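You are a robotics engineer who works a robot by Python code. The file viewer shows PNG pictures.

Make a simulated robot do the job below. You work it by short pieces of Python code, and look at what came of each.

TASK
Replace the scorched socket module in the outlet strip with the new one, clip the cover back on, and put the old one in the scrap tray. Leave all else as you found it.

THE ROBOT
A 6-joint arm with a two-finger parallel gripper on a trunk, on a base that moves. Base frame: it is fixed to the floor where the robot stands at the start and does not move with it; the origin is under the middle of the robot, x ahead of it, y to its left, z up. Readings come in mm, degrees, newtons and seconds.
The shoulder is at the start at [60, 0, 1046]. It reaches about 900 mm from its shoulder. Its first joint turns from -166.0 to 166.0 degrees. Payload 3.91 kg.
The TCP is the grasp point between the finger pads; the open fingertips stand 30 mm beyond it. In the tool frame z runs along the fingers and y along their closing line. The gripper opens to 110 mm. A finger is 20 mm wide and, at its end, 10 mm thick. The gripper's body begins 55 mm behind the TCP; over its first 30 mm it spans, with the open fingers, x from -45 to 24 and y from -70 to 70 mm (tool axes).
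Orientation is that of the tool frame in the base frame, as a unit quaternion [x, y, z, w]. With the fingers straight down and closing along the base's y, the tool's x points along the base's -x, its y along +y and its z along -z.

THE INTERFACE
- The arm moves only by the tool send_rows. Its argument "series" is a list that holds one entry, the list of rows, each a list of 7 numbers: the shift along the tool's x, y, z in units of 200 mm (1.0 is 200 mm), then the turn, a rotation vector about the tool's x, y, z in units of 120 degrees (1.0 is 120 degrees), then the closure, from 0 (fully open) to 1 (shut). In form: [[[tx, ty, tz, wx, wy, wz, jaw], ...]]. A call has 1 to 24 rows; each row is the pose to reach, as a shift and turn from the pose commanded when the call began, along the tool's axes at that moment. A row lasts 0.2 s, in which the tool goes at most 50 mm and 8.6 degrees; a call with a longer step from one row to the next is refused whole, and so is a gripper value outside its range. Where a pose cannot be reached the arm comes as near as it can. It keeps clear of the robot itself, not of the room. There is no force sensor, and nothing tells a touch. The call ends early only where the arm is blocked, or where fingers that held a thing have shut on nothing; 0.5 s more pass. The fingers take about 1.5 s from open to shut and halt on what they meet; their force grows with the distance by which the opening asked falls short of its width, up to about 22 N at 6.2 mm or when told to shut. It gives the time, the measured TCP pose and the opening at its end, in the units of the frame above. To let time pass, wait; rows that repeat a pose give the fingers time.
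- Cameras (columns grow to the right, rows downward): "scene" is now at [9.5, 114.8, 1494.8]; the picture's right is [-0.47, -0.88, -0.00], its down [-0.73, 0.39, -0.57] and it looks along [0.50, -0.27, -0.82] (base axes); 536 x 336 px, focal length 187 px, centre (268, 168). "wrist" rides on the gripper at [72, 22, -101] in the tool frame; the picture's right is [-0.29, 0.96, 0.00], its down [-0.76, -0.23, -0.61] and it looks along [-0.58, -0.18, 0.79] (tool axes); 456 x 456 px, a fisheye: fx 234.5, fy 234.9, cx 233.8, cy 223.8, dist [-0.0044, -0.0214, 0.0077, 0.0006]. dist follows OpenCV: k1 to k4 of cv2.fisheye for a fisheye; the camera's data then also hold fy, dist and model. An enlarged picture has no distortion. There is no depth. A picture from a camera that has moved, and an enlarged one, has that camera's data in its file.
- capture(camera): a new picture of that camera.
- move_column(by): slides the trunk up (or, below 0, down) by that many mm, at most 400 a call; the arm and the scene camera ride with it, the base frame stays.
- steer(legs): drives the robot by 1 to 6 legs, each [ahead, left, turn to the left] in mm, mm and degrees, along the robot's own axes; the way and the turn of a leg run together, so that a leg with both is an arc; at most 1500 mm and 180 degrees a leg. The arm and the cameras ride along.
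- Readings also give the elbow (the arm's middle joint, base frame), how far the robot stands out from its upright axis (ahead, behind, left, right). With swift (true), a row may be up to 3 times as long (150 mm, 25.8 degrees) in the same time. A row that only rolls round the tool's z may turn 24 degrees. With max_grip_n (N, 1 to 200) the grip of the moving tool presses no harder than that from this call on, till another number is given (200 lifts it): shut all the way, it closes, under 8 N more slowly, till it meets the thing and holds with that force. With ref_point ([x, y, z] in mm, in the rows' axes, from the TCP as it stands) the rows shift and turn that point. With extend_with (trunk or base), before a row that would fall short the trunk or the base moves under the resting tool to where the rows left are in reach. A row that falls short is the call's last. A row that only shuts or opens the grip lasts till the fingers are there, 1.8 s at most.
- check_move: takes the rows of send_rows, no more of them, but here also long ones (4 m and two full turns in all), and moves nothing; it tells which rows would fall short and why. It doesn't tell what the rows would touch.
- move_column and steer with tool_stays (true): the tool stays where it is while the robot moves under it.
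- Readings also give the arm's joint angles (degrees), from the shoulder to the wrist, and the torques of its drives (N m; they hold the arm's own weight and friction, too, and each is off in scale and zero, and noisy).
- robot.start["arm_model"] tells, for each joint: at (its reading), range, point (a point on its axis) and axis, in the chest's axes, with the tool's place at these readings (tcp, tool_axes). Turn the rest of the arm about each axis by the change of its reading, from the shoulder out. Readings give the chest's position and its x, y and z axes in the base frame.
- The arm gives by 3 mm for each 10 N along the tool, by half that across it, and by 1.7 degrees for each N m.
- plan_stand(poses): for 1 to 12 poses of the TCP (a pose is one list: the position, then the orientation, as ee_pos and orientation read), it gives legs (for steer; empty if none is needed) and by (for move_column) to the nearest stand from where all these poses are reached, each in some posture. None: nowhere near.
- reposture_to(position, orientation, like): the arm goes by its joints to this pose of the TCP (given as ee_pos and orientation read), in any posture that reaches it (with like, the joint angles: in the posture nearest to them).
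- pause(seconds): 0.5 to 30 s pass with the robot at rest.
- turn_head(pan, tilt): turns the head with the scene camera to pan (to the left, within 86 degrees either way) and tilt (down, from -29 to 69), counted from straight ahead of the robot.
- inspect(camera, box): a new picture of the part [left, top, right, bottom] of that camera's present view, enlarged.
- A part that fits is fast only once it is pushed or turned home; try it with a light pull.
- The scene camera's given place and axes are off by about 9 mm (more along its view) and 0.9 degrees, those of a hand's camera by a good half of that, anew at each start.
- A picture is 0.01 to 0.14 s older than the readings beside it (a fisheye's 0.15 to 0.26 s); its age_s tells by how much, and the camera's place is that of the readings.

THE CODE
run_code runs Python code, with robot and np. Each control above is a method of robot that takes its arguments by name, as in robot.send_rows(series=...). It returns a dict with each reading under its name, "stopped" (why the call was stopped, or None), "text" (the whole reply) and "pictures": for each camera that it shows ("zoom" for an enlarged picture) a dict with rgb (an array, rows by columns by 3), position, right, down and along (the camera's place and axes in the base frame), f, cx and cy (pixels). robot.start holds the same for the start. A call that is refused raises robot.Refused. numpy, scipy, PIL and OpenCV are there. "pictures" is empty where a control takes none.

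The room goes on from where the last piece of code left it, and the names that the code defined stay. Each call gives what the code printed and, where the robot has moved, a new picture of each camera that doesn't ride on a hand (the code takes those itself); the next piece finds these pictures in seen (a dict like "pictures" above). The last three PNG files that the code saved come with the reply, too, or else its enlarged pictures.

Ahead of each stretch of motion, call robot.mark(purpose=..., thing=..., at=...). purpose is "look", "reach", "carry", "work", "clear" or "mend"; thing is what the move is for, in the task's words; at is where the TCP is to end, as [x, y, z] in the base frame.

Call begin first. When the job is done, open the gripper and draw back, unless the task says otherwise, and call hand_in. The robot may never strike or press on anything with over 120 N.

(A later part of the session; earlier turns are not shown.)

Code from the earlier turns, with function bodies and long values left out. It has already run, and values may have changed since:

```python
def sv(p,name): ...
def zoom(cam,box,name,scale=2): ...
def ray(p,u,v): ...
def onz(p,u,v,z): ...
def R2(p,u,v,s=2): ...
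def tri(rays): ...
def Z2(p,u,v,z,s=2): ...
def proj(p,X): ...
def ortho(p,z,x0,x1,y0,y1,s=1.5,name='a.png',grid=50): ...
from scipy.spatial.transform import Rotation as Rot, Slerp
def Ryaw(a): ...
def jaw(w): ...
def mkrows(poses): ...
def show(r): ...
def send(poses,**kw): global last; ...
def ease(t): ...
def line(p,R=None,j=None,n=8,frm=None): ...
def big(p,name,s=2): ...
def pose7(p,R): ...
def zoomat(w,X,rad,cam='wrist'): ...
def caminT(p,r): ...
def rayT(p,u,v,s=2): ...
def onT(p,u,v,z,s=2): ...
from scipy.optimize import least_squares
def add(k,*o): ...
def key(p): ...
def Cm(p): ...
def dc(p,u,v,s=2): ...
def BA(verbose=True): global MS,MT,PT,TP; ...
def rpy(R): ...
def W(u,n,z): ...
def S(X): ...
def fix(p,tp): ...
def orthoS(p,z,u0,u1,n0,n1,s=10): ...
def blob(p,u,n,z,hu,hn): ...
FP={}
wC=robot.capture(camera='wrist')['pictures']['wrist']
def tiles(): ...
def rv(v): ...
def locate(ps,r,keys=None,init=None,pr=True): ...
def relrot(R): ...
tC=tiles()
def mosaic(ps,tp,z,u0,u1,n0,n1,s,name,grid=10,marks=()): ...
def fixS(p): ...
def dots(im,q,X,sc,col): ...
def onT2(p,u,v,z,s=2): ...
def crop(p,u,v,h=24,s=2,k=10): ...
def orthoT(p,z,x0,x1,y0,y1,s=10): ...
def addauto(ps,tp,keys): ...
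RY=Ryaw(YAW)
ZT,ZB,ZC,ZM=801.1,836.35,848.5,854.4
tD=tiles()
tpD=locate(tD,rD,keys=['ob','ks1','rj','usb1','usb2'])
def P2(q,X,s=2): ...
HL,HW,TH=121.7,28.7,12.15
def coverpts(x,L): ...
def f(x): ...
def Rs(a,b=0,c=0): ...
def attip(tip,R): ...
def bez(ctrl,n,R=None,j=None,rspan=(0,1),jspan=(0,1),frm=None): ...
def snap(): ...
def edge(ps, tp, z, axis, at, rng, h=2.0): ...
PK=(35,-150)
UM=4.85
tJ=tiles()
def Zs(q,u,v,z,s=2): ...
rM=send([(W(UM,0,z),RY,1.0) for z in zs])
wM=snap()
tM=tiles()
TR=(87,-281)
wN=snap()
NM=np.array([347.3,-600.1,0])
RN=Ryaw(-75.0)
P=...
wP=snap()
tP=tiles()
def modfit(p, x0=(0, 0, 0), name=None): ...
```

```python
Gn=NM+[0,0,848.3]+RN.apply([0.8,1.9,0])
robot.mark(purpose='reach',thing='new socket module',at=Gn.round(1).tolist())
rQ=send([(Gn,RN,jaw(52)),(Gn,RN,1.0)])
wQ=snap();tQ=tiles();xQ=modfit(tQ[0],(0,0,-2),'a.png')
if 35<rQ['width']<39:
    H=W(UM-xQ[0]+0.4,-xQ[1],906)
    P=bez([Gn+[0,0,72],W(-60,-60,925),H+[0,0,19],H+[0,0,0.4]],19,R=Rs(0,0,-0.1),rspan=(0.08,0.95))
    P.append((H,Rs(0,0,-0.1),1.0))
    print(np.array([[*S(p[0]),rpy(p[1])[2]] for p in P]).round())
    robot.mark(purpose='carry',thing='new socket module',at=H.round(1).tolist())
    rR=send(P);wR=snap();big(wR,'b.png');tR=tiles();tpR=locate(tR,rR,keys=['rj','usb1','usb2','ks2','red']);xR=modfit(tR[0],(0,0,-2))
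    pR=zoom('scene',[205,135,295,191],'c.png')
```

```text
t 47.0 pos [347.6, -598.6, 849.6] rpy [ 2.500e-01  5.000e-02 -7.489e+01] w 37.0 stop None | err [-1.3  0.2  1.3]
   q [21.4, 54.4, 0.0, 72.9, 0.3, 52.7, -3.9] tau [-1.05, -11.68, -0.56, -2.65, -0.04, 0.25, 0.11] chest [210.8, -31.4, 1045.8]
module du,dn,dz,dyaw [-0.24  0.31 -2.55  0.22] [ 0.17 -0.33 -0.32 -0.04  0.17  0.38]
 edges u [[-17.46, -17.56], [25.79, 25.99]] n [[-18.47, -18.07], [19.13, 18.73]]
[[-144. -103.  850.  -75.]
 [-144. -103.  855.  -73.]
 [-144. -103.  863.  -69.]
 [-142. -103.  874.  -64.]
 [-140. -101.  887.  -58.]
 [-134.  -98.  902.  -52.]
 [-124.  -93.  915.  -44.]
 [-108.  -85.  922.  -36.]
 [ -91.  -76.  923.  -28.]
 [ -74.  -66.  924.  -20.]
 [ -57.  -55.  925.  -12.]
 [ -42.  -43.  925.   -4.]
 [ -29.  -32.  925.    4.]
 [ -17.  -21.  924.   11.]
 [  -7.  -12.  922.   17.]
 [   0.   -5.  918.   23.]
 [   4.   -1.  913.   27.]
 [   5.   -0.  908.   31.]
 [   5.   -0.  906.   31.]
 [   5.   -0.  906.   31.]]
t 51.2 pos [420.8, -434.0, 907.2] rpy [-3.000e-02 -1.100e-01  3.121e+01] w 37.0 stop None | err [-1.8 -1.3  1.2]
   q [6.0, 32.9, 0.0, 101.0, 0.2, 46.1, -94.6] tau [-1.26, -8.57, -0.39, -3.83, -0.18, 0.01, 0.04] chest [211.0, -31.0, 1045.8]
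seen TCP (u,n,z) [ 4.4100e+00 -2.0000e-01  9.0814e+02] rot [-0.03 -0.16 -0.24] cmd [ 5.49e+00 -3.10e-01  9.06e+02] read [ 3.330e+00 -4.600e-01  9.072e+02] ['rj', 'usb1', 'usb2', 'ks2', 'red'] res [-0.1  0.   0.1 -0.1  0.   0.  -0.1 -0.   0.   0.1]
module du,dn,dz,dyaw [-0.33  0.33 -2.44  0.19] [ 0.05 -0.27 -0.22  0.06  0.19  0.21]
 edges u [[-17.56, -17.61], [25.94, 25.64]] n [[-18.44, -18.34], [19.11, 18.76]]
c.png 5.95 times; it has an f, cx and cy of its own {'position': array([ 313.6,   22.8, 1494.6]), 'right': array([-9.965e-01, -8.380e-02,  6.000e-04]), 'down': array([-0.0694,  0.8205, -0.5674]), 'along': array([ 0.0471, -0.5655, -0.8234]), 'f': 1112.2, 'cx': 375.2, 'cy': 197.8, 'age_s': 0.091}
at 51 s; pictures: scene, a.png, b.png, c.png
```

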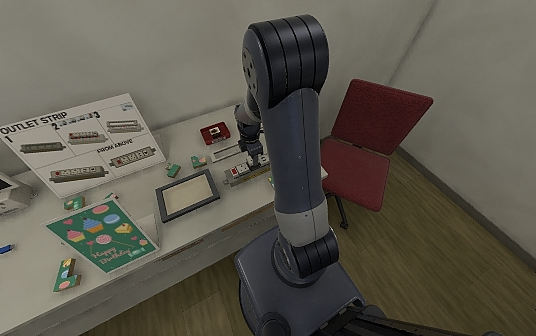

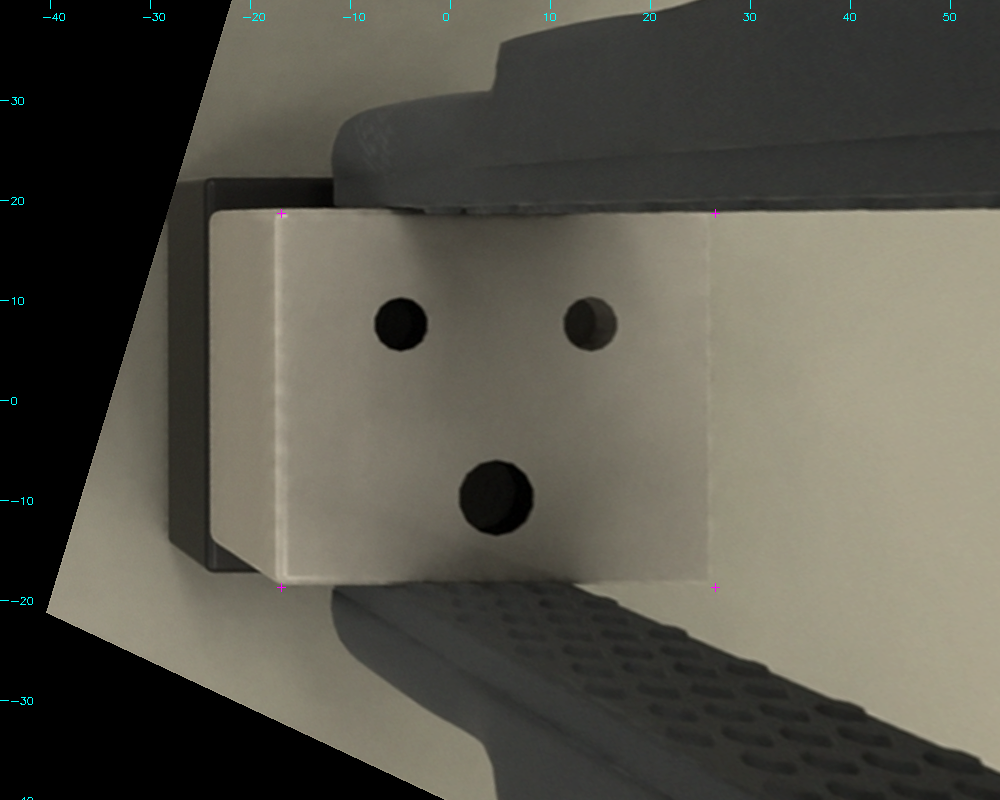

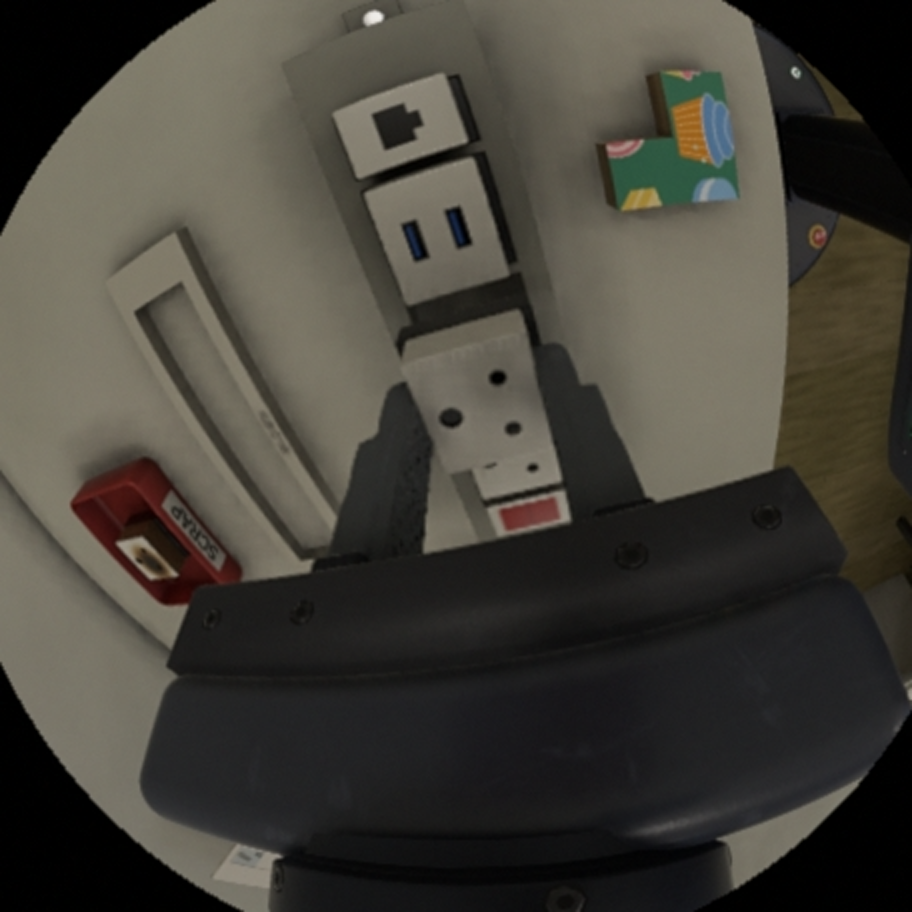

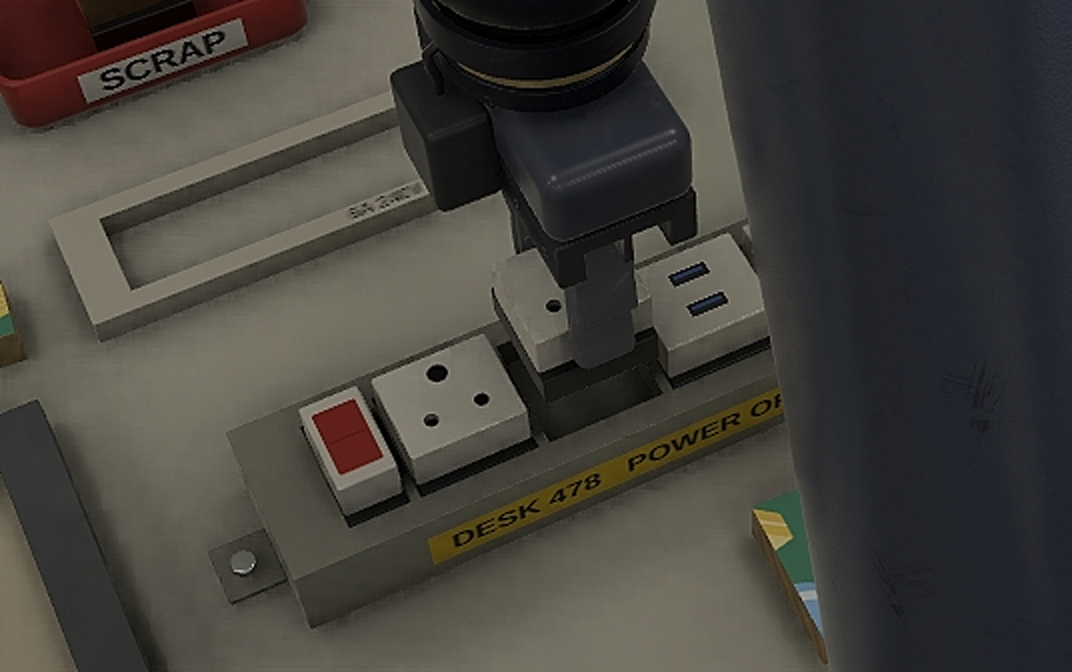

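```python
RI=Rs(0,0.05,0)
robot.mark(purpose='carry',thing='new socket module',at=W(5.6,-0.3,886).round(1).tolist())
rS=send([(W(5.6,-0.3,z),RI,1.0) for z in (903.5,897.5,891,887.3,886.2,886.0)])
wS=snap();tS=tiles();tpS=locate(tS,rS,keys=['rj','usb1','usb2','ks2','kb','ks1']);big(tS[0],'a.png')
mosaic(tS,tpS,ZB,-50,60,-40,40,10,'b.png')
pS=zoom('scene',[205,135,295,191],'c.png',scale=3)
```

```text
t 52.7 pos [423.3, -433.9, 886.0] rpy [ 0.08 -0.14 31.21] w 37.0 stop None | err [ 0.6 -1.2  0. ]
   q [5.9, 35.6, 0.0, 101.6, 0.2, 42.9, -94.5] tau [-0.93, -8.81, -0.55, -3.18, -0.31, 0.12, 0.12] chest [211.1, -31.0, 1045.8]
seen TCP (u,n,z) [4.6200e+00 5.1000e-01 8.8692e+02] rot [ 0.11 -0.16 -0.33] cmd [ 5.60e+00 -3.00e-01  8.86e+02] read [  5.52  -1.68 886.  ] ['rj', 'usb1', 'usb2', 'ks2', 'kb', 'ks1'] res [-0.1  0.   0.1 -0.1  0.1  0.  -0.1  0.1  0.  -0.   0.1 -0. ]
c.png 5.95 times; it has an f, cx and cy of its own {'position': array([ 313.7,   22.8, 1494.6]), 'right': array([-9.965e-01, -8.380e-02,  7.000e-04]), 'down': array([-0.0694,  0.8205, -0.5674]), 'along': array([ 0.047 , -0.5654, -0.8235]), 'f': 1112.2, 'cx': 375.2, 'cy': 197.8, 'age_s': 0.111}
at 53 s; pictures: scene, a.png, b.png, c.png
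```

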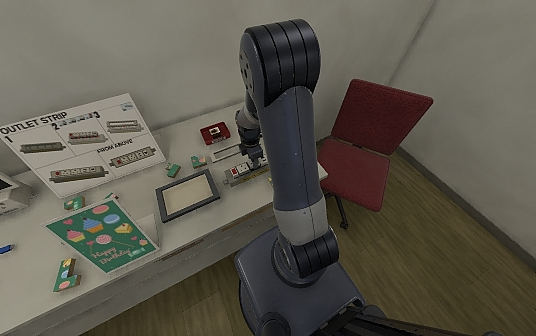

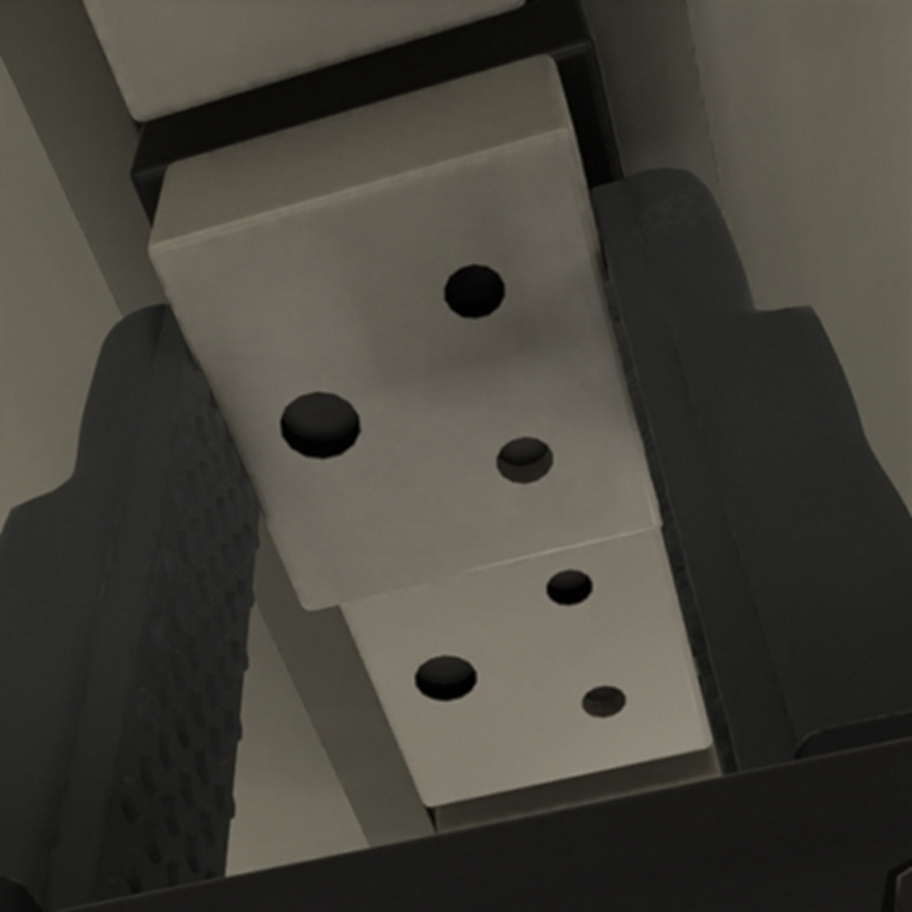

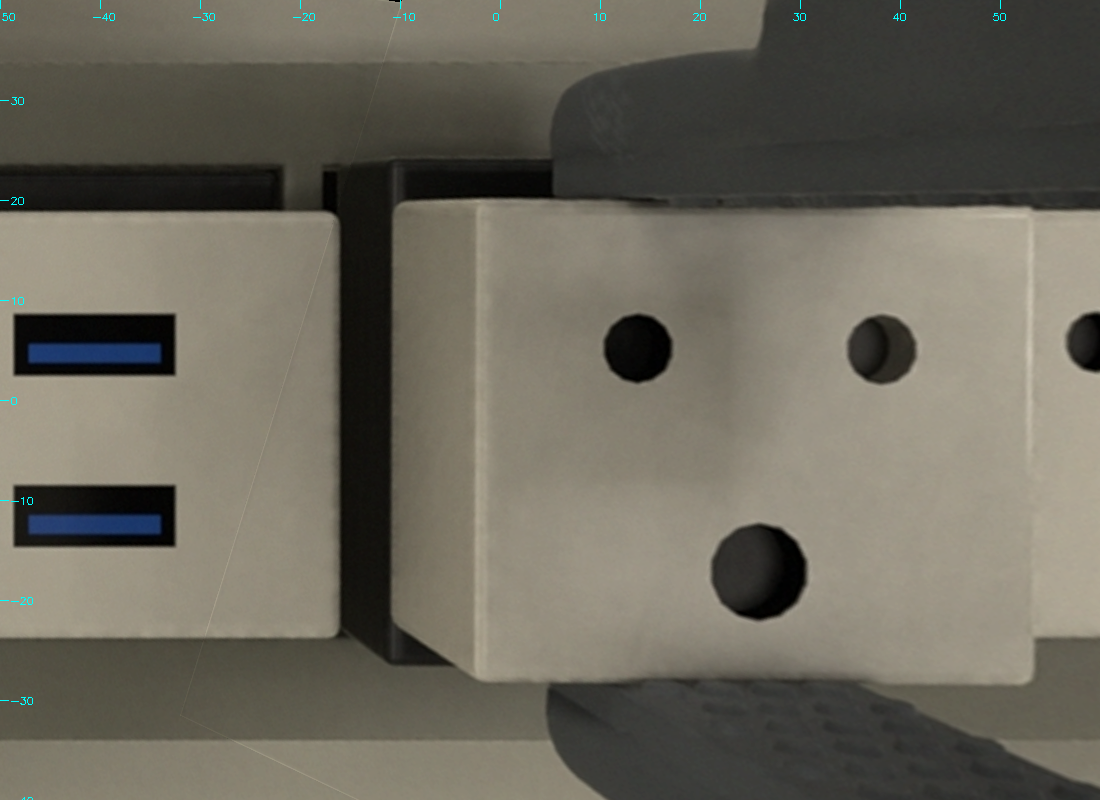

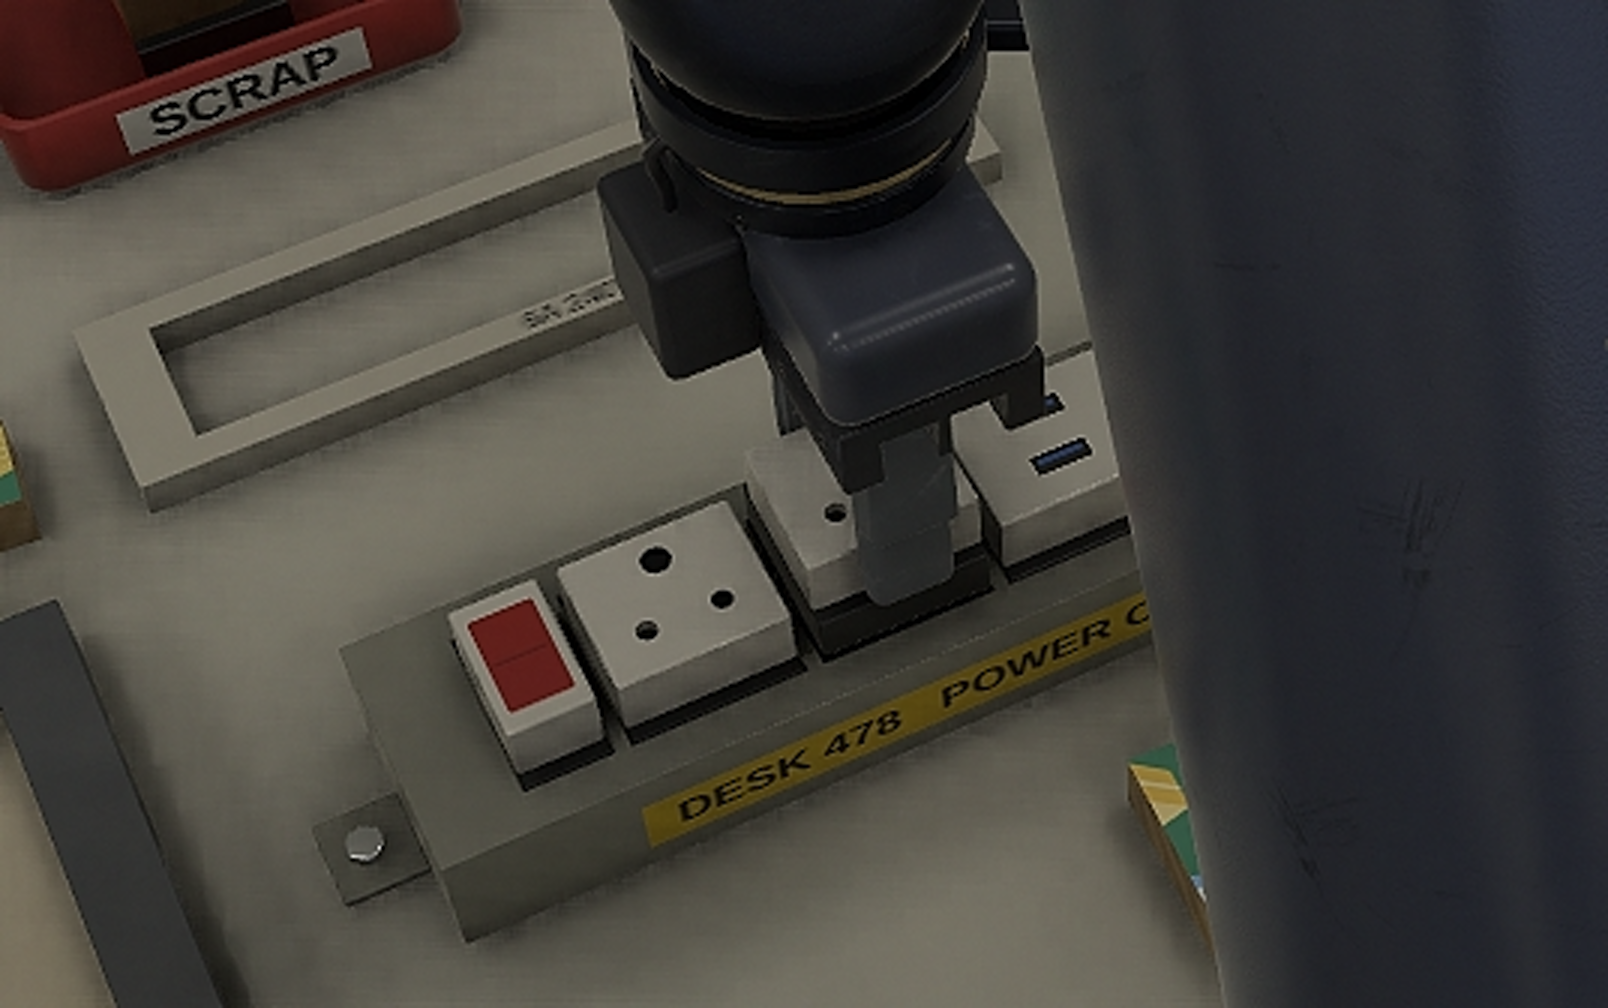

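```python
RI=Rs(-0.05,0.12,0.3);ui,ni=6.0,-0.95
robot.mark(purpose='carry',thing='new socket module',at=W(ui,ni,877).round(1).tolist())
rT=send([(W(ui,ni,z),RI,1.0) for z in (885.8,885,883.5,881.5,879,877)])
wT=snap();tT=tiles();tpT=locate(tT,rT,keys=['rj','usb1','usb2','ks2','kb','ks1']);xT=modfit(tT[0],(0,0,-2))
print('module top z',tpT[0][2]-13.9+xT[2])
mosaic(tT,tpT,ZB,-50,60,-40,40,10,'b.png')
pT=zoom('scene',[205,135,295,191],'c.png')
```

```text
t 54.3 pos [421.0, -434.0, 878.5] rpy [ 0.38 -0.35 31.69] w 37.0 stop None | err [-2.3 -1.   1.5]
   q [6.1, 36.9, 0.0, 101.4, 0.5, 41.9, -95.3] tau [0.92, -8.4, -0.49, -3.66, -0.56, -0.38, 0.04] chest [211.1, -30.7, 1045.8]
seen TCP (u,n,z) [ 4.7400e+00 -3.9000e-01  8.7948e+02] rot [ 0.37 -0.27  0.18] cmd [  6.    -0.95 877.  ] read [ 3.500e+00 -5.600e-01  8.785e+02] ['rj', 'usb1', 'usb2', 'ks2', 'kb', 'ks1'] res [-0.2 -0.1  0.1 -0.   0.1  0.2 -0.2  0.   0.   0.   0.1 -0.1]
module du,dn,dz,dyaw [-0.31  0.33 -2.47  0.19] [ 0.05 -0.27 -0.21  0.06  0.18  0.2 ]
 edges u [[-17.54, -17.59], [25.71, 25.66]] n [[-18.44, -18.39], [19.11, 18.76]]
module top z 863.1101112807995
c.png 5.95 times; it has an f, cx and cy of its own {'position': array([ 313.7,   23.3, 1494.7]), 'right': array([-9.965e-01, -8.400e-02,  7.000e-04]), 'down': array([-0.0695,  0.8204, -0.5676]), 'along': array([ 0.0471, -0.5657, -0.8233]), 'f': 1112.2, 'cx': 375.2, 'cy': 197.8, 'age_s': 0.097}
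at 54 s; pictures: scene, b.png, c.png
```

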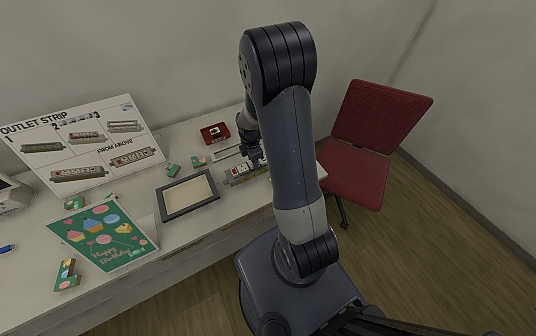

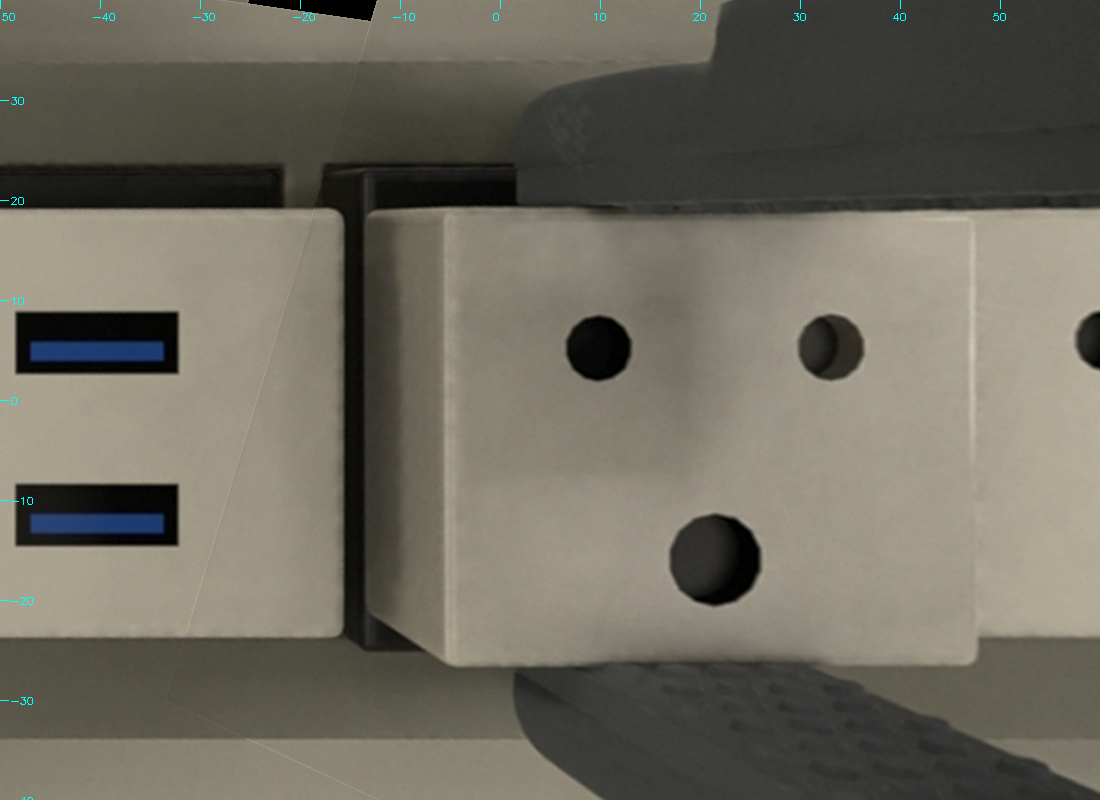

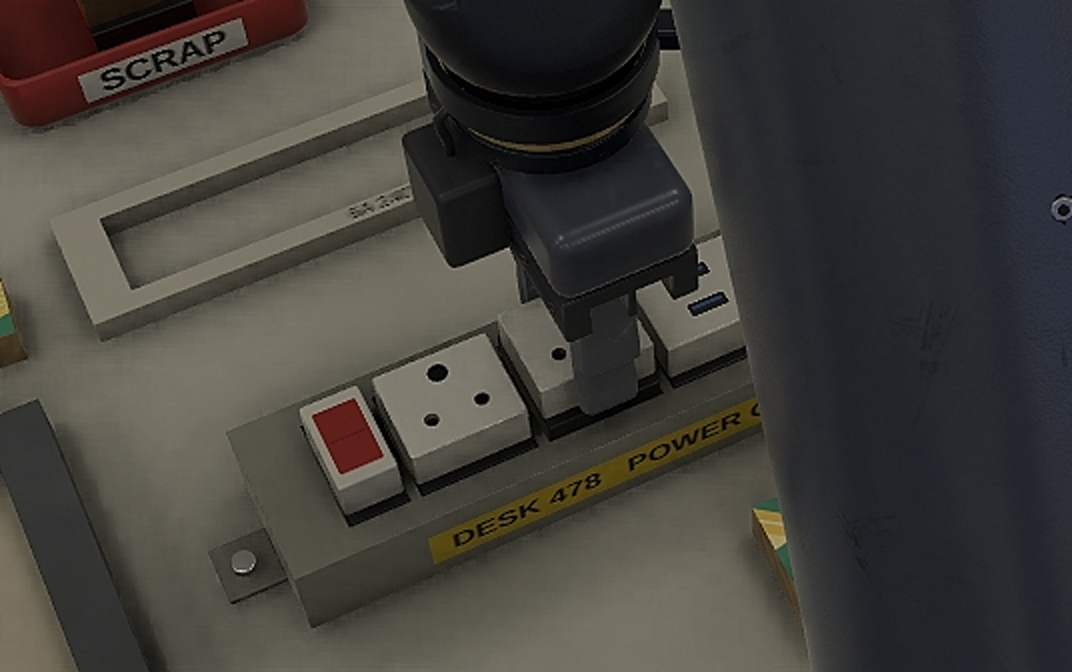

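```python
ui,ni=5.5,-0.6;RI=Rs(-0.05,0.1,0.15)
robot.mark(purpose='work',thing='new socket module',at=W(ui,ni,870.7).round(1).tolist())
rU=send([(W(ui,ni,z),RI,1.0) for z in (874.5,872,869.5,867,864.5,863.2,863)])
wU=snap();tU=tiles();tpU=locate(tU,rU,keys=['rj','usb1','usb2','ks2','kb','ks1']);xU=modfit(tU[0],(0,0,-2))
print('module top z',tpU[0][2]-13.9+xU[2])
mosaic(tU,tpU,ZM,-100,70,-40,40,7,'b.png',marks=[v[:2] for v in FP.values()])
pU=zoom('scene',[205,135,295,191],'c.png')
```

```text
t 55.7 pos [421.1, -434.3, 870.4] rpy [-0.22  0.06 31.58] w 37.2 stop None | err [-1.6 -1.3  7.4]
   q [5.9, 37.9, 0.0, 101.8, 0.1, 40.1, -94.9] tau [0.79, -3.68, -0.02, -0.02, -0.64, -0.53, 0.1] chest [209.6, -30.0, 1044.4]
seen TCP (u,n,z) [ 4.8600e+00 -2.2000e-01  8.7083e+02] rot [-0.19 -0.01  0.13] cmd [ 5.50e+00 -6.00e-01  8.63e+02] read [ 3.430e+00 -8.700e-01  8.704e+02] ['rj', 'usb1', 'usb2', 'kb', 'ks1'] res [-0.2  0.2  0.1 -0.1  0.1 -0.2 -0.1 -0.1  0.   0.3]
module du,dn,dz,dyaw [-0.32  0.35 -2.46  0.17] [ 0.06 -0.27 -0.22  0.06  0.18  0.22]
 edges u [[-17.54, -17.59], [25.96, 25.76]] n [[-18.43, -18.38], [19.12, 18.72]]
module top z 854.4787284270294
c.png 5.95 times; it has an f, cx and cy of its own {'position': array([ 313.1,   24.2, 1494.9]), 'right': array([-9.965e-01, -8.390e-02,  4.000e-04]), 'down': array([-0.0692,  0.82  , -0.5682]), 'along': array([ 0.0474, -0.5662, -0.8229]), 'f': 1112.2, 'cx': 375.2, 'cy': 197.8, 'age_s': 0.116}
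at 56 s; pictures: scene, b.png, c.png
```

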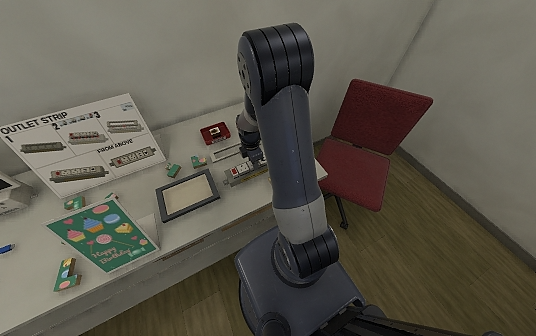

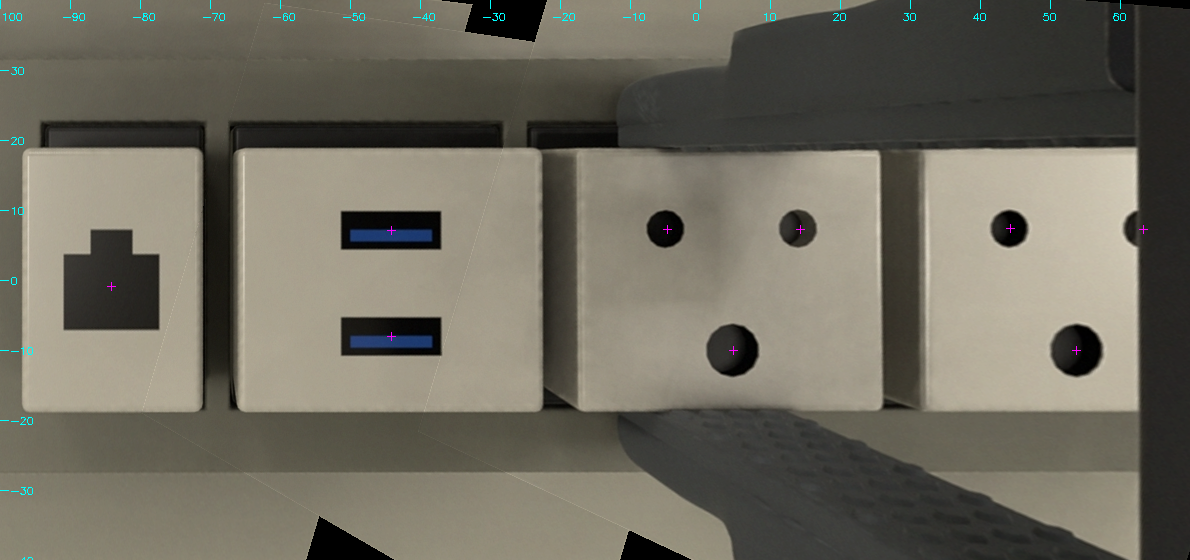

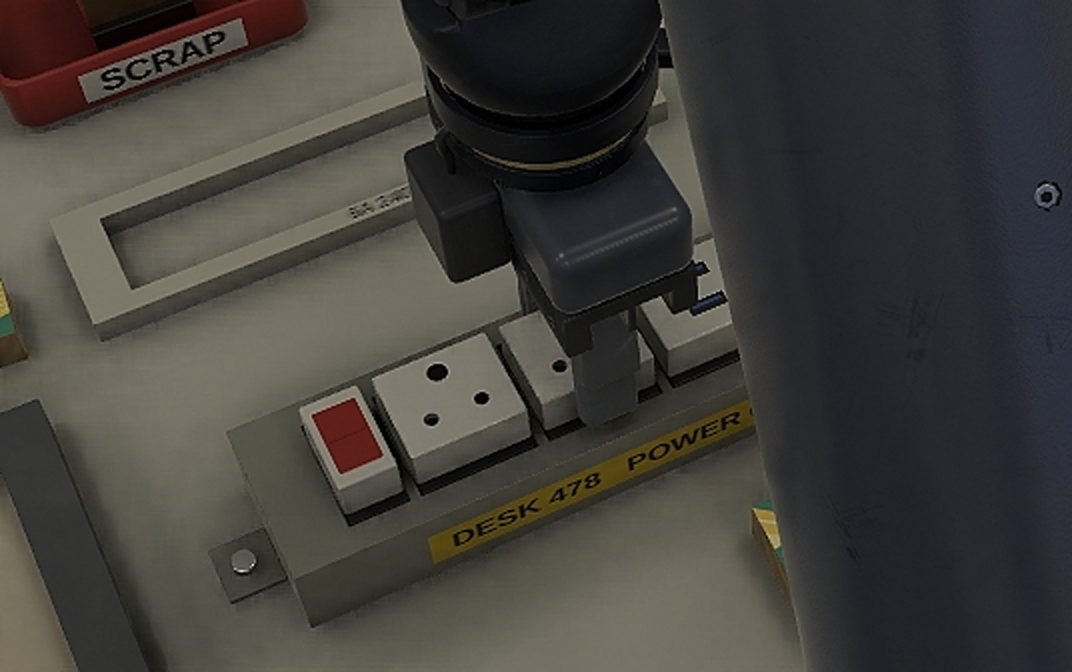

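```python
robot.mark(purpose='work',thing='new socket module',at=W(5.2,-0.3,871).round(1).tolist())
rV=send([(W(5.2,-0.3,z),RI,1.0) for z in (866,869.5,872,873.1,873.3)])
wV=snap();tV=tiles();tpV=locate(tV,rV,keys=['rj','usb1','usb2','ks2','kb','ks1']);xV=modfit(tV[0],(0,0,-2))
print('module top z',tpV[0][2]-13.9+xV[2])
mosaic(tV,tpV,ZM,-100,70,-40,40,7,'b.png',marks=[v[:2] for v in FP.values()]);
```

```text
t 56.9 pos [421.1, -434.4, 870.8] rpy [-0.14 -0.08 31.58] w 37.0 stop None | err [-1.2 -1.5 -2.5]
   q [5.9, 37.6, 0.0, 102.0, 0.1, 40.2, -94.9] tau [1.12, -11.95, -0.48, -4.32, -0.53, 0.04, -0.02] chest [211.3, -31.8, 1045.7]
seen TCP (u,n,z) [ 4.9200e+00 -1.8000e-01  8.7074e+02] rot [-0.13 -0.01  0.16] cmd [ 5.200e+00 -3.000e-01  8.733e+02] read [  3.38  -0.96 870.8 ] ['rj', 'usb1', 'usb2', 'kb', 'ks1'] res [-0.2 -0.   0.1  0.   0.1  0.1 -0.  -0.1  0.   0. ]
module du,dn,dz,dyaw [-0.25  0.28 -2.44  0.04] [ 0.05 -0.18 -0.15  0.02  0.11  0.16]
 edges u [[-17.57, -17.52], [25.98, 25.93]] n [[-18.5, -18.45], [19.1, 18.75]]
module top z 854.3999143082542
at 57 s; pictures: scene, b.png
```

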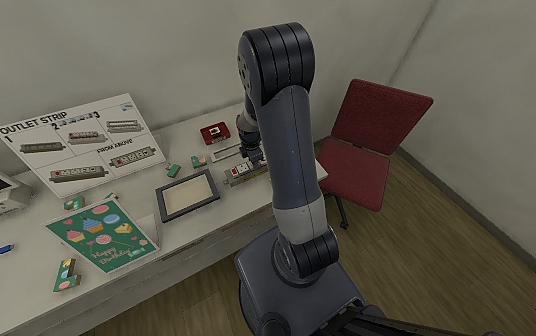

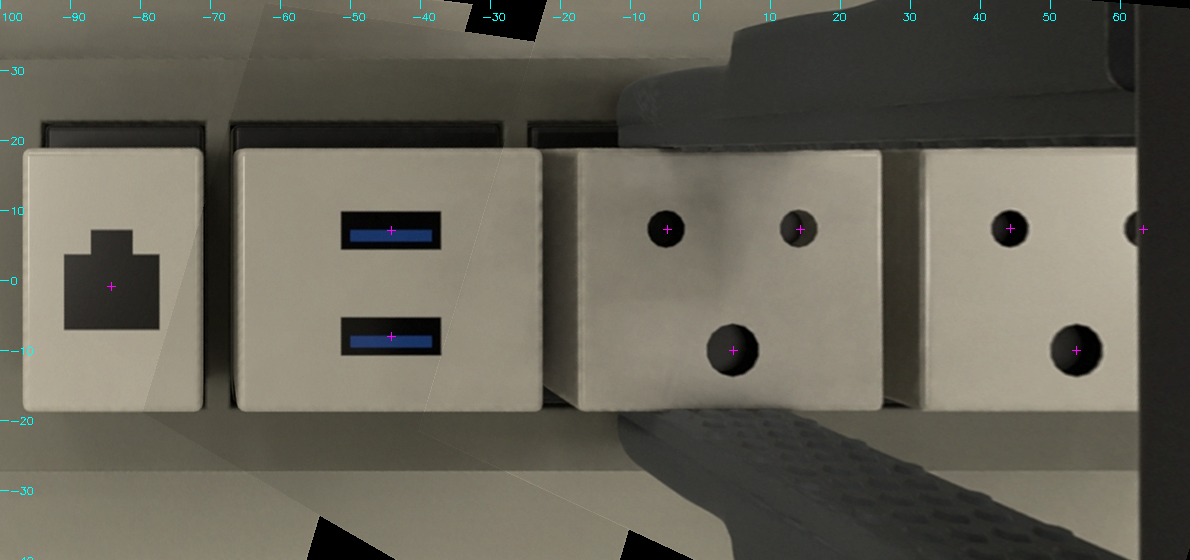

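```python
def coverfit(ps,tp,x0,pr=True,us=(-90,-60,-30,40)):
    x=np.array(x0,float) # u,n,z(top),yaw,pitch
    for it in range(4):
        O=[]
        h=2.0 if it==0 else 1.0
        for u in us:
            for n in (HW,-HW):
                z=x[2]-np.radians(x[4])*u;nn=x[1]+n+np.radians(x[3])*u
                e=edge(ps,tp,z,'n',nn,(x[0]+u-4,x[0]+u+4),h)
                if e is not None: O.append(('n',u,n,W(x[0]+u,e,z)))
        for n in (-10,10):
            z=x[2]-np.radians(x[4])*WU
            e=edge(ps,tp,z,'u',x[0]+WU,(x[1]+n-4,x[1]+n+4),1.0)
            if e is not None: O.append(('u',WU,n,W(e,x[1]+n,z)))
        o=S(tp[0]+tp[1].apply(MT[0]))
        def f(x):
            r=[]
            for a,u,n,X in O:
                d=S(X)-o;z=x[2]-np.radians(x[4])*u;Y=o+d*(z-o[2])/d[2]
                r.append(Y[1]-(x[1]+n+np.radians(x[3])*u) if a=='n' else Y[0]-(x[0]+u-np.radians(x[3])*n))
            return np.array(r+[x[4]*0.1])
        s=least_squares(f,x,loss='soft_l1',f_scale=0.1);x=s.x
    if pr: print('cover u,n,ztop,yaw,pitch',np.round(x,2).tolist(),s.fun.round(2))
    return x
WU=-97.9
np.set_printoptions(suppress=True)
xref=coverfit(tD,tpD,[0,0,ZC,0,0]);coverfit(tC,TP[key(wC)],[0,0,ZC,0,0])
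xJ=coverfit(tJ,(W(*PK,831.4),RY),[PK[0]-1,PK[1],813.3,0,0])
robot.mark(purpose='clear',thing='new socket module',at=W(5.2,-0.3,871).round(1).tolist())
send([(W(5.2,-0.3,871),RI,1.0),(W(5.2,-0.3,871),RI,jaw(56))])
Gk=W(xJ[0],xJ[1],833.6)
P=bez([W(5.2,-0.3,912),W(20,-75,912),W(xJ[0],xJ[1],900),Gk+[0,0,0.4]],13,R=RY,j=jaw(74),jspan=(0.1,0.12));P.append((Gk,RY,jaw(74)))
print(np.array([S(p[0]) for p in P]).round())
robot.mark(purpose='reach',thing='cover of the outlet strip',at=Gk.round(1).tolist())
rW=send(P);wW=snap();big(wW,'a.png');tW=tiles();xW=coverfit(tW,(Gk,RY),xJ)
mosaic(tW,(Gk,RY),xW[2],-95,105,-195,-105,6,'b.png');
```

```text
cover u,n,ztop,yaw,pitch [0.23, 0.03, 849.57, 0.06, -0.04] [ 0.02  0.03 -0.02  0.03 -0.01 -0.36  0.01  0.04 -0.01  0.01 -0.  ]
cover u,n,ztop,yaw,pitch [0.17, 0.01, 849.41, 0.04, -0.06] [ 0.03  0.02 -0.02 -0.02 -0.02 -0.01  0.02  0.01 -0.01  0.01 -0.01]
cover u,n,ztop,yaw,pitch [33.32, -149.77, 812.27, -0.09, -0.24] [ 0.01  0.02 -0.01 -0.04 -0.01  0.01  0.01  0.   -0.01  0.01 -0.02]
t 58.1 pos [421.1, -434.3, 870.2] rpy [-0.22  0.06 31.58] w 56.2 stop None | err [-1.2 -1.4 -0.8]
   q [5.9, 37.8, 0.0, 101.9, 0.1, 40.2, -94.8] tau [-0.5, -8.98, -0.39, -2.58, -0.15, 0.03, 0.14] chest [210.9, -31.5, 1045.9]
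[[   5.   -0.  874.]
 [   5.   -1.  884.]
 [   7.   -7.  899.]
 [  10.  -24.  910.]
 [  15.  -47.  912.]
 [  20.  -74.  911.]
 [  25. -101.  908.]
 [  29. -126.  901.]
 [  32. -142.  883.]
 [  33. -148.  863.]
 [  33. -149.  847.]
 [  33. -150.  837.]
 [  33. -150.  834.]
 [  33. -150.  834.]]
t 61.9 pos [523.3, -545.4, 835.0] rpy [-0.11  0.03 31.69] w 73.9 stop None | err [-1.1  0.3  1.4]
   q [1.7, 57.7, 0.0, 69.2, 0.1, 53.0, -90.6] tau [-0.14, -12.85, -0.37, -3.6, -0.24, 0.1, -0.03] chest [211.2, -31.8, 1045.9]
cover u,n,ztop,yaw,pitch [33.87, -148.74, 813.86, -0.09, 0.01] [ 0.01  0.03  0.01 -0.02 -0.04 -0.03  0.02  0.02 -0.01  0.01  0.  ]
at 62 s; pictures: scene, a.png, b.png
```

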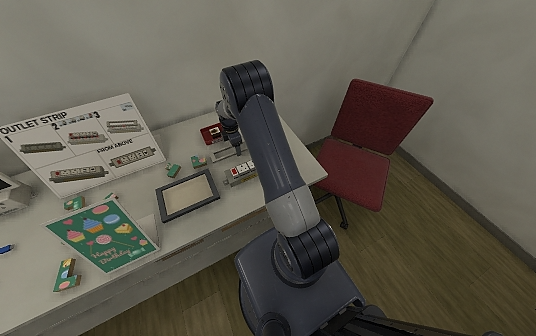

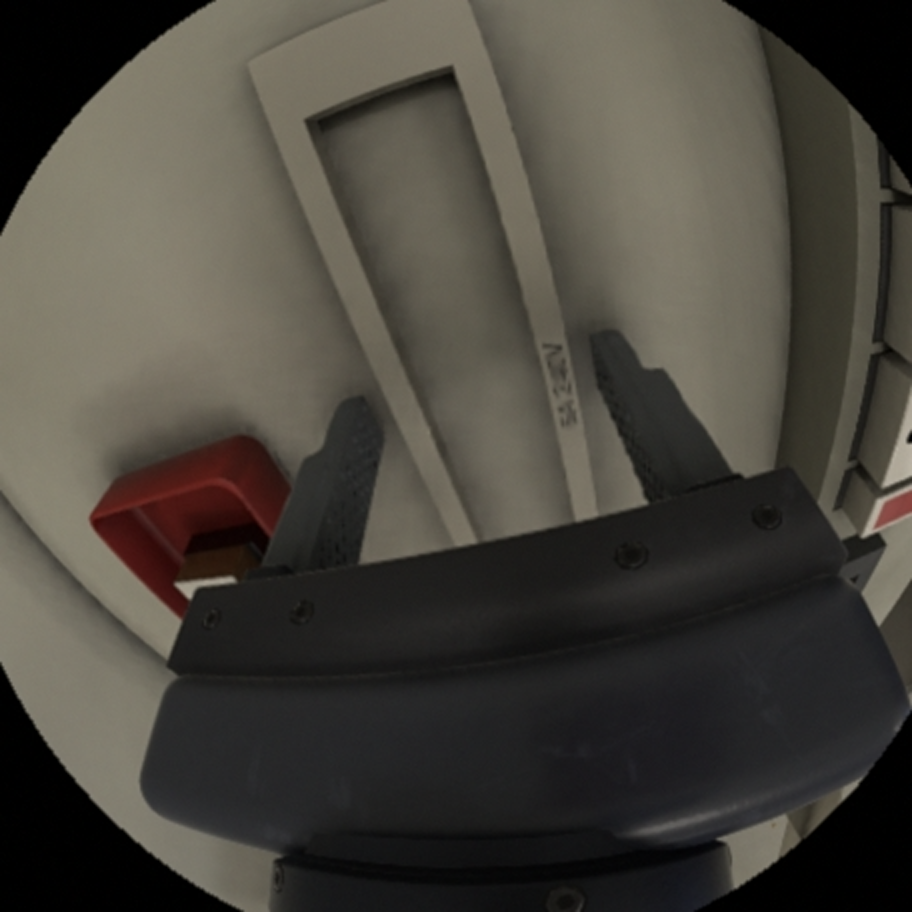

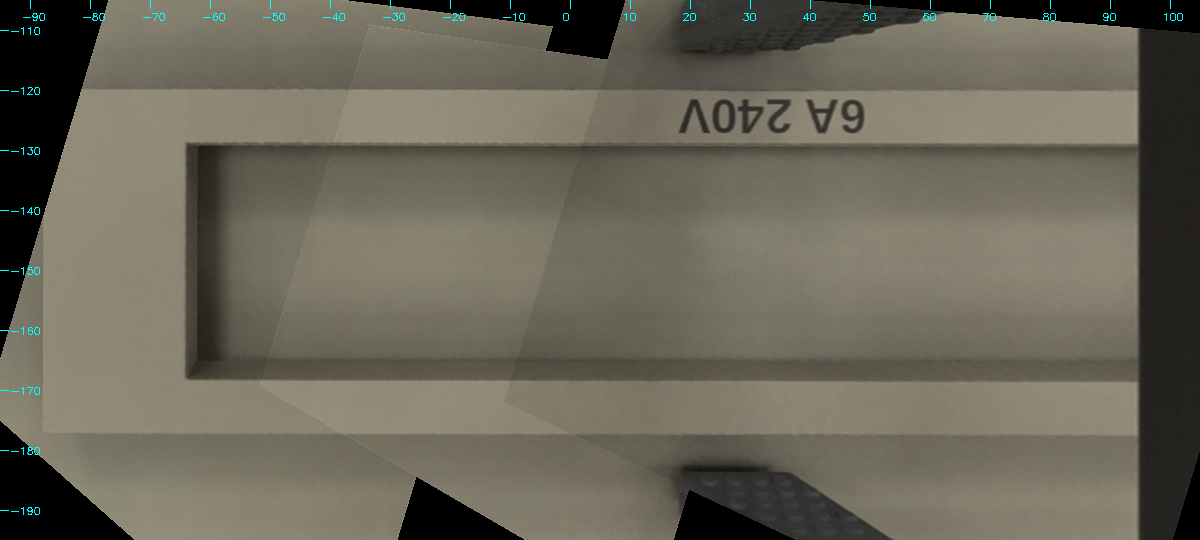

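```python
Gk=W(33.7,-149.0,833.1)
robot.mark(purpose='reach',thing='cover of the outlet strip',at=Gk.round(1).tolist())
rX=send([(Gk,RY,jaw(68)),(Gk,RY,1.0)])
wX=snap();tX=tiles();REF=(W(0,0,869),RY);xX=coverfit(tX,REF,[0,0,849.5,0,0])
if 55<rX['width']<59:
    H=W(0.2-xX[0]+0.5,-xX[1],890.5);RH=Rs(0,0,0)
    P=bez([Gk+[0,0,72],W(15,-70,910),H+[0,0,18],H+[0,0,0.3]],13,R=RH);P.append((H,RH,1.0))
    print(np.array([S(p[0]) for p in P]).round())
    robot.mark(purpose='carry',thing='cover of the outlet strip',at=H.round(1).tolist())
    rY=send(P);wY=snap();big(wY,'a.png');tY=tiles();tpY=locate(tY,rY,keys=['rj','usb1','usb2','ob','os1','os2','ks2','kb','ks1'])
    xY=coverfit(tY,tpY,[S(tpY[0])[0]+xX[0],S(tpY[0])[1]+xX[1],tpY[0][2]-869+xX[2],0,0])
    pY=zoom('scene',[205,135,295,191],'c.png')
```

```text
t 63.1 pos [525.6, -545.2, 832.7] rpy [ 0.14  0.08 31.69] w 57.4 stop None | err [ 1.3 -0.4 -0.4]
   q [1.5, 57.8, 0.0, 69.1, 0.0, 53.3, -90.4] tau [-0.07, -14.02, -0.5, -3.62, -0.24, -0.01, 0.09] chest [211.2, -31.8, 1045.9]
cover u,n,ztop,yaw,pitch [-0.54, 0.25, 849.12, -0.09, -0.0] [-0.01  0.03  0.01 -0.02  0.02 -0.02 -0.01  0.02 -0.01  0.01 -0.  ]
[[  34. -149.  836.]
 [  34. -149.  845.]
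 [  33. -147.  860.]
 [  32. -143.  879.]
 [  30. -131.  898.]
 [  24. -109.  908.]
 [  18.  -84.  909.]
 [  13.  -60.  909.]
 [   9.  -37.  909.]
 [   5.  -18.  907.]
 [   2.   -5.  902.]
 [   1.   -1.  894.]
 [   1.   -0.  891.]
 [   1.   -0.  890.]]
t 66.1 pos [417.9, -435.9, 890.9] rpy [ 0.14  0.08 31.58] w 57.4 stop None | err [-1.  -1.   0.4]
   q [6.5, 35.2, 0.0, 101.3, -0.1, 43.7, -95.3] tau [-0.98, -8.76, -0.57, -3.45, -0.33, 0.04, 0.12] chest [210.9, -31.4, 1045.9]
seen TCP (u,n,z) [ -0.09   0.33 891.46] rot [0.21 0.02 0.15] cmd [  1.24  -0.25 890.5 ] read [ -0.13  -0.56 890.9 ] ['rj', 'usb1', 'usb2', 'ob', 'os1', 'os2', 'ks2', 'kb', 'ks1'] res [-0.3  0.   0.1 -0.   0.1  0.1  0.2 -0.6  0.   0.1 -0.2 -0.1 -0.1  0.3
  0.  -0.   0.1  0.1]
cover u,n,ztop,yaw,pitch [-0.69, 0.72, 871.47, 0.1, -0.08] [ 0.03  0.01 -0.02  0.06 -0.02 -0.18  0.02  0.03  0.01 -0.01 -0.01]
c.png 5.95 times; it has an f, cx and cy of its own {'position': array([ 313.7,   22.8, 1494.6]), 'right': array([-0.9965, -0.0838,  0.0006]), 'down': array([-0.0694,  0.8205, -0.5674]), 'along': array([ 0.047 , -0.5654, -0.8235]), 'f': 1112.2, 'cx': 375.2, 'cy': 197.8, 'age_s': 0.102}
at 66 s; pictures: scene, a.png, c.png
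```

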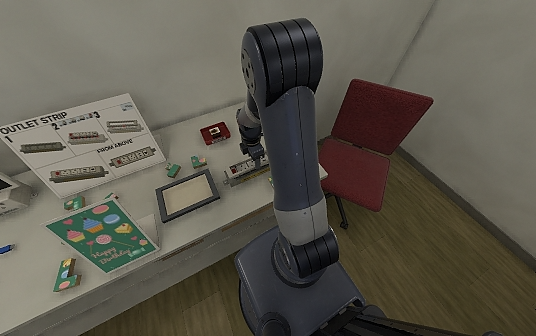

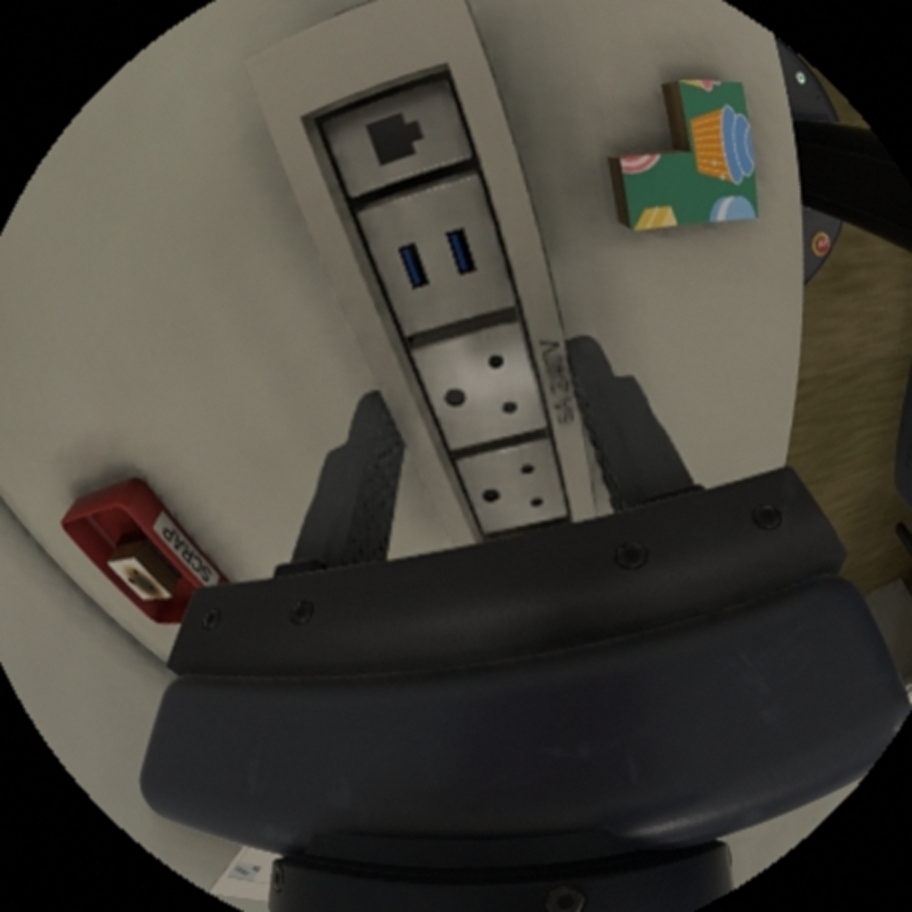

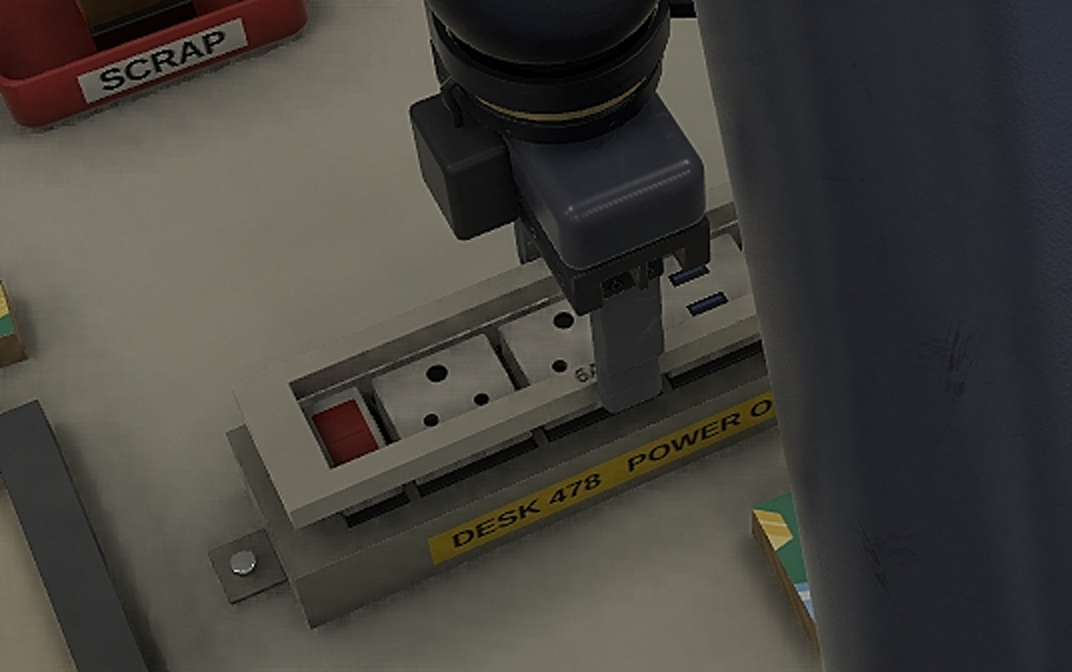

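```python
uc,nc=1.85,-0.8;RC=Rs(-0.12,0.03,-0.04)
robot.mark(purpose='carry',thing='cover of the outlet strip',at=W(uc,nc,881).round(1).tolist())
rZ=send([(W(uc,nc,z),RC,1.0) for z in (890.2,889.3,888,886.5,884.5,882.5,881)])
def state(r,name='a.png'):
    w=snap();big(w,name);t=tiles();tp=locate(t,r,keys=['rj','usb1','usb2','ob','os1','os2','ks2','kb','ks1'])
    x=coverfit(t,tp,[S(tp[0])[0]+xX[0],S(tp[0])[1]+xX[1],max(849.5,tp[0][2]-869+xX[2]),0,0]);return t,tp,x
tZ,tpZ,xZ=state(rZ);pZ=zoom('scene',[205,135,295,191],'c.png')
```

```text
t 67.9 pos [418.8, -435.1, 881.2] rpy [ 0.14  0.08 31.69] w 57.4 stop None | err [-0.9 -0.   0.2]
   q [6.3, 36.4, 0.0, 101.6, -0.1, 42.2, -95.2] tau [-0.14, -9.04, -0.44, -2.69, -0.1, 0.0, -0.01] chest [210.9, -31.5, 1045.9]
seen TCP (u,n,z) [  1.49  -0.44 882.36] rot [0.2  0.09 0.14] cmd [  1.85  -0.8  881.  ] read [  1.05  -0.35 881.2 ] ['rj', 'usb1', 'usb2', 'ob', 'os1', 'os2', 'ks2', 'kb', 'ks1'] res [-0.2 -0.2  0.   0.1  0.1  0.1  0.2 -0.6  0.1  0.3 -0.2 -0.1 -0.1  0.2
  0.  -0.   0.   0.1]
cover u,n,ztop,yaw,pitch [0.91, -0.09, 862.4, 0.06, 0.06] [ 0.02  0.03 -0.02  0.03 -0.01 -0.17  0.01  0.04 -0.01  0.01  0.01]
c.png 5.95 times; it has an f, cx and cy of its own {'position': array([ 313.7,   22.8, 1494.6]), 'right': array([-0.9965, -0.0838,  0.0006]), 'down': array([-0.0694,  0.8205, -0.5674]), 'along': array([ 0.047 , -0.5654, -0.8235]), 'f': 1112.2, 'cx': 375.2, 'cy': 197.8, 'age_s': 0.088}
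at 68 s; pictures: scene, a.png, c.png
```

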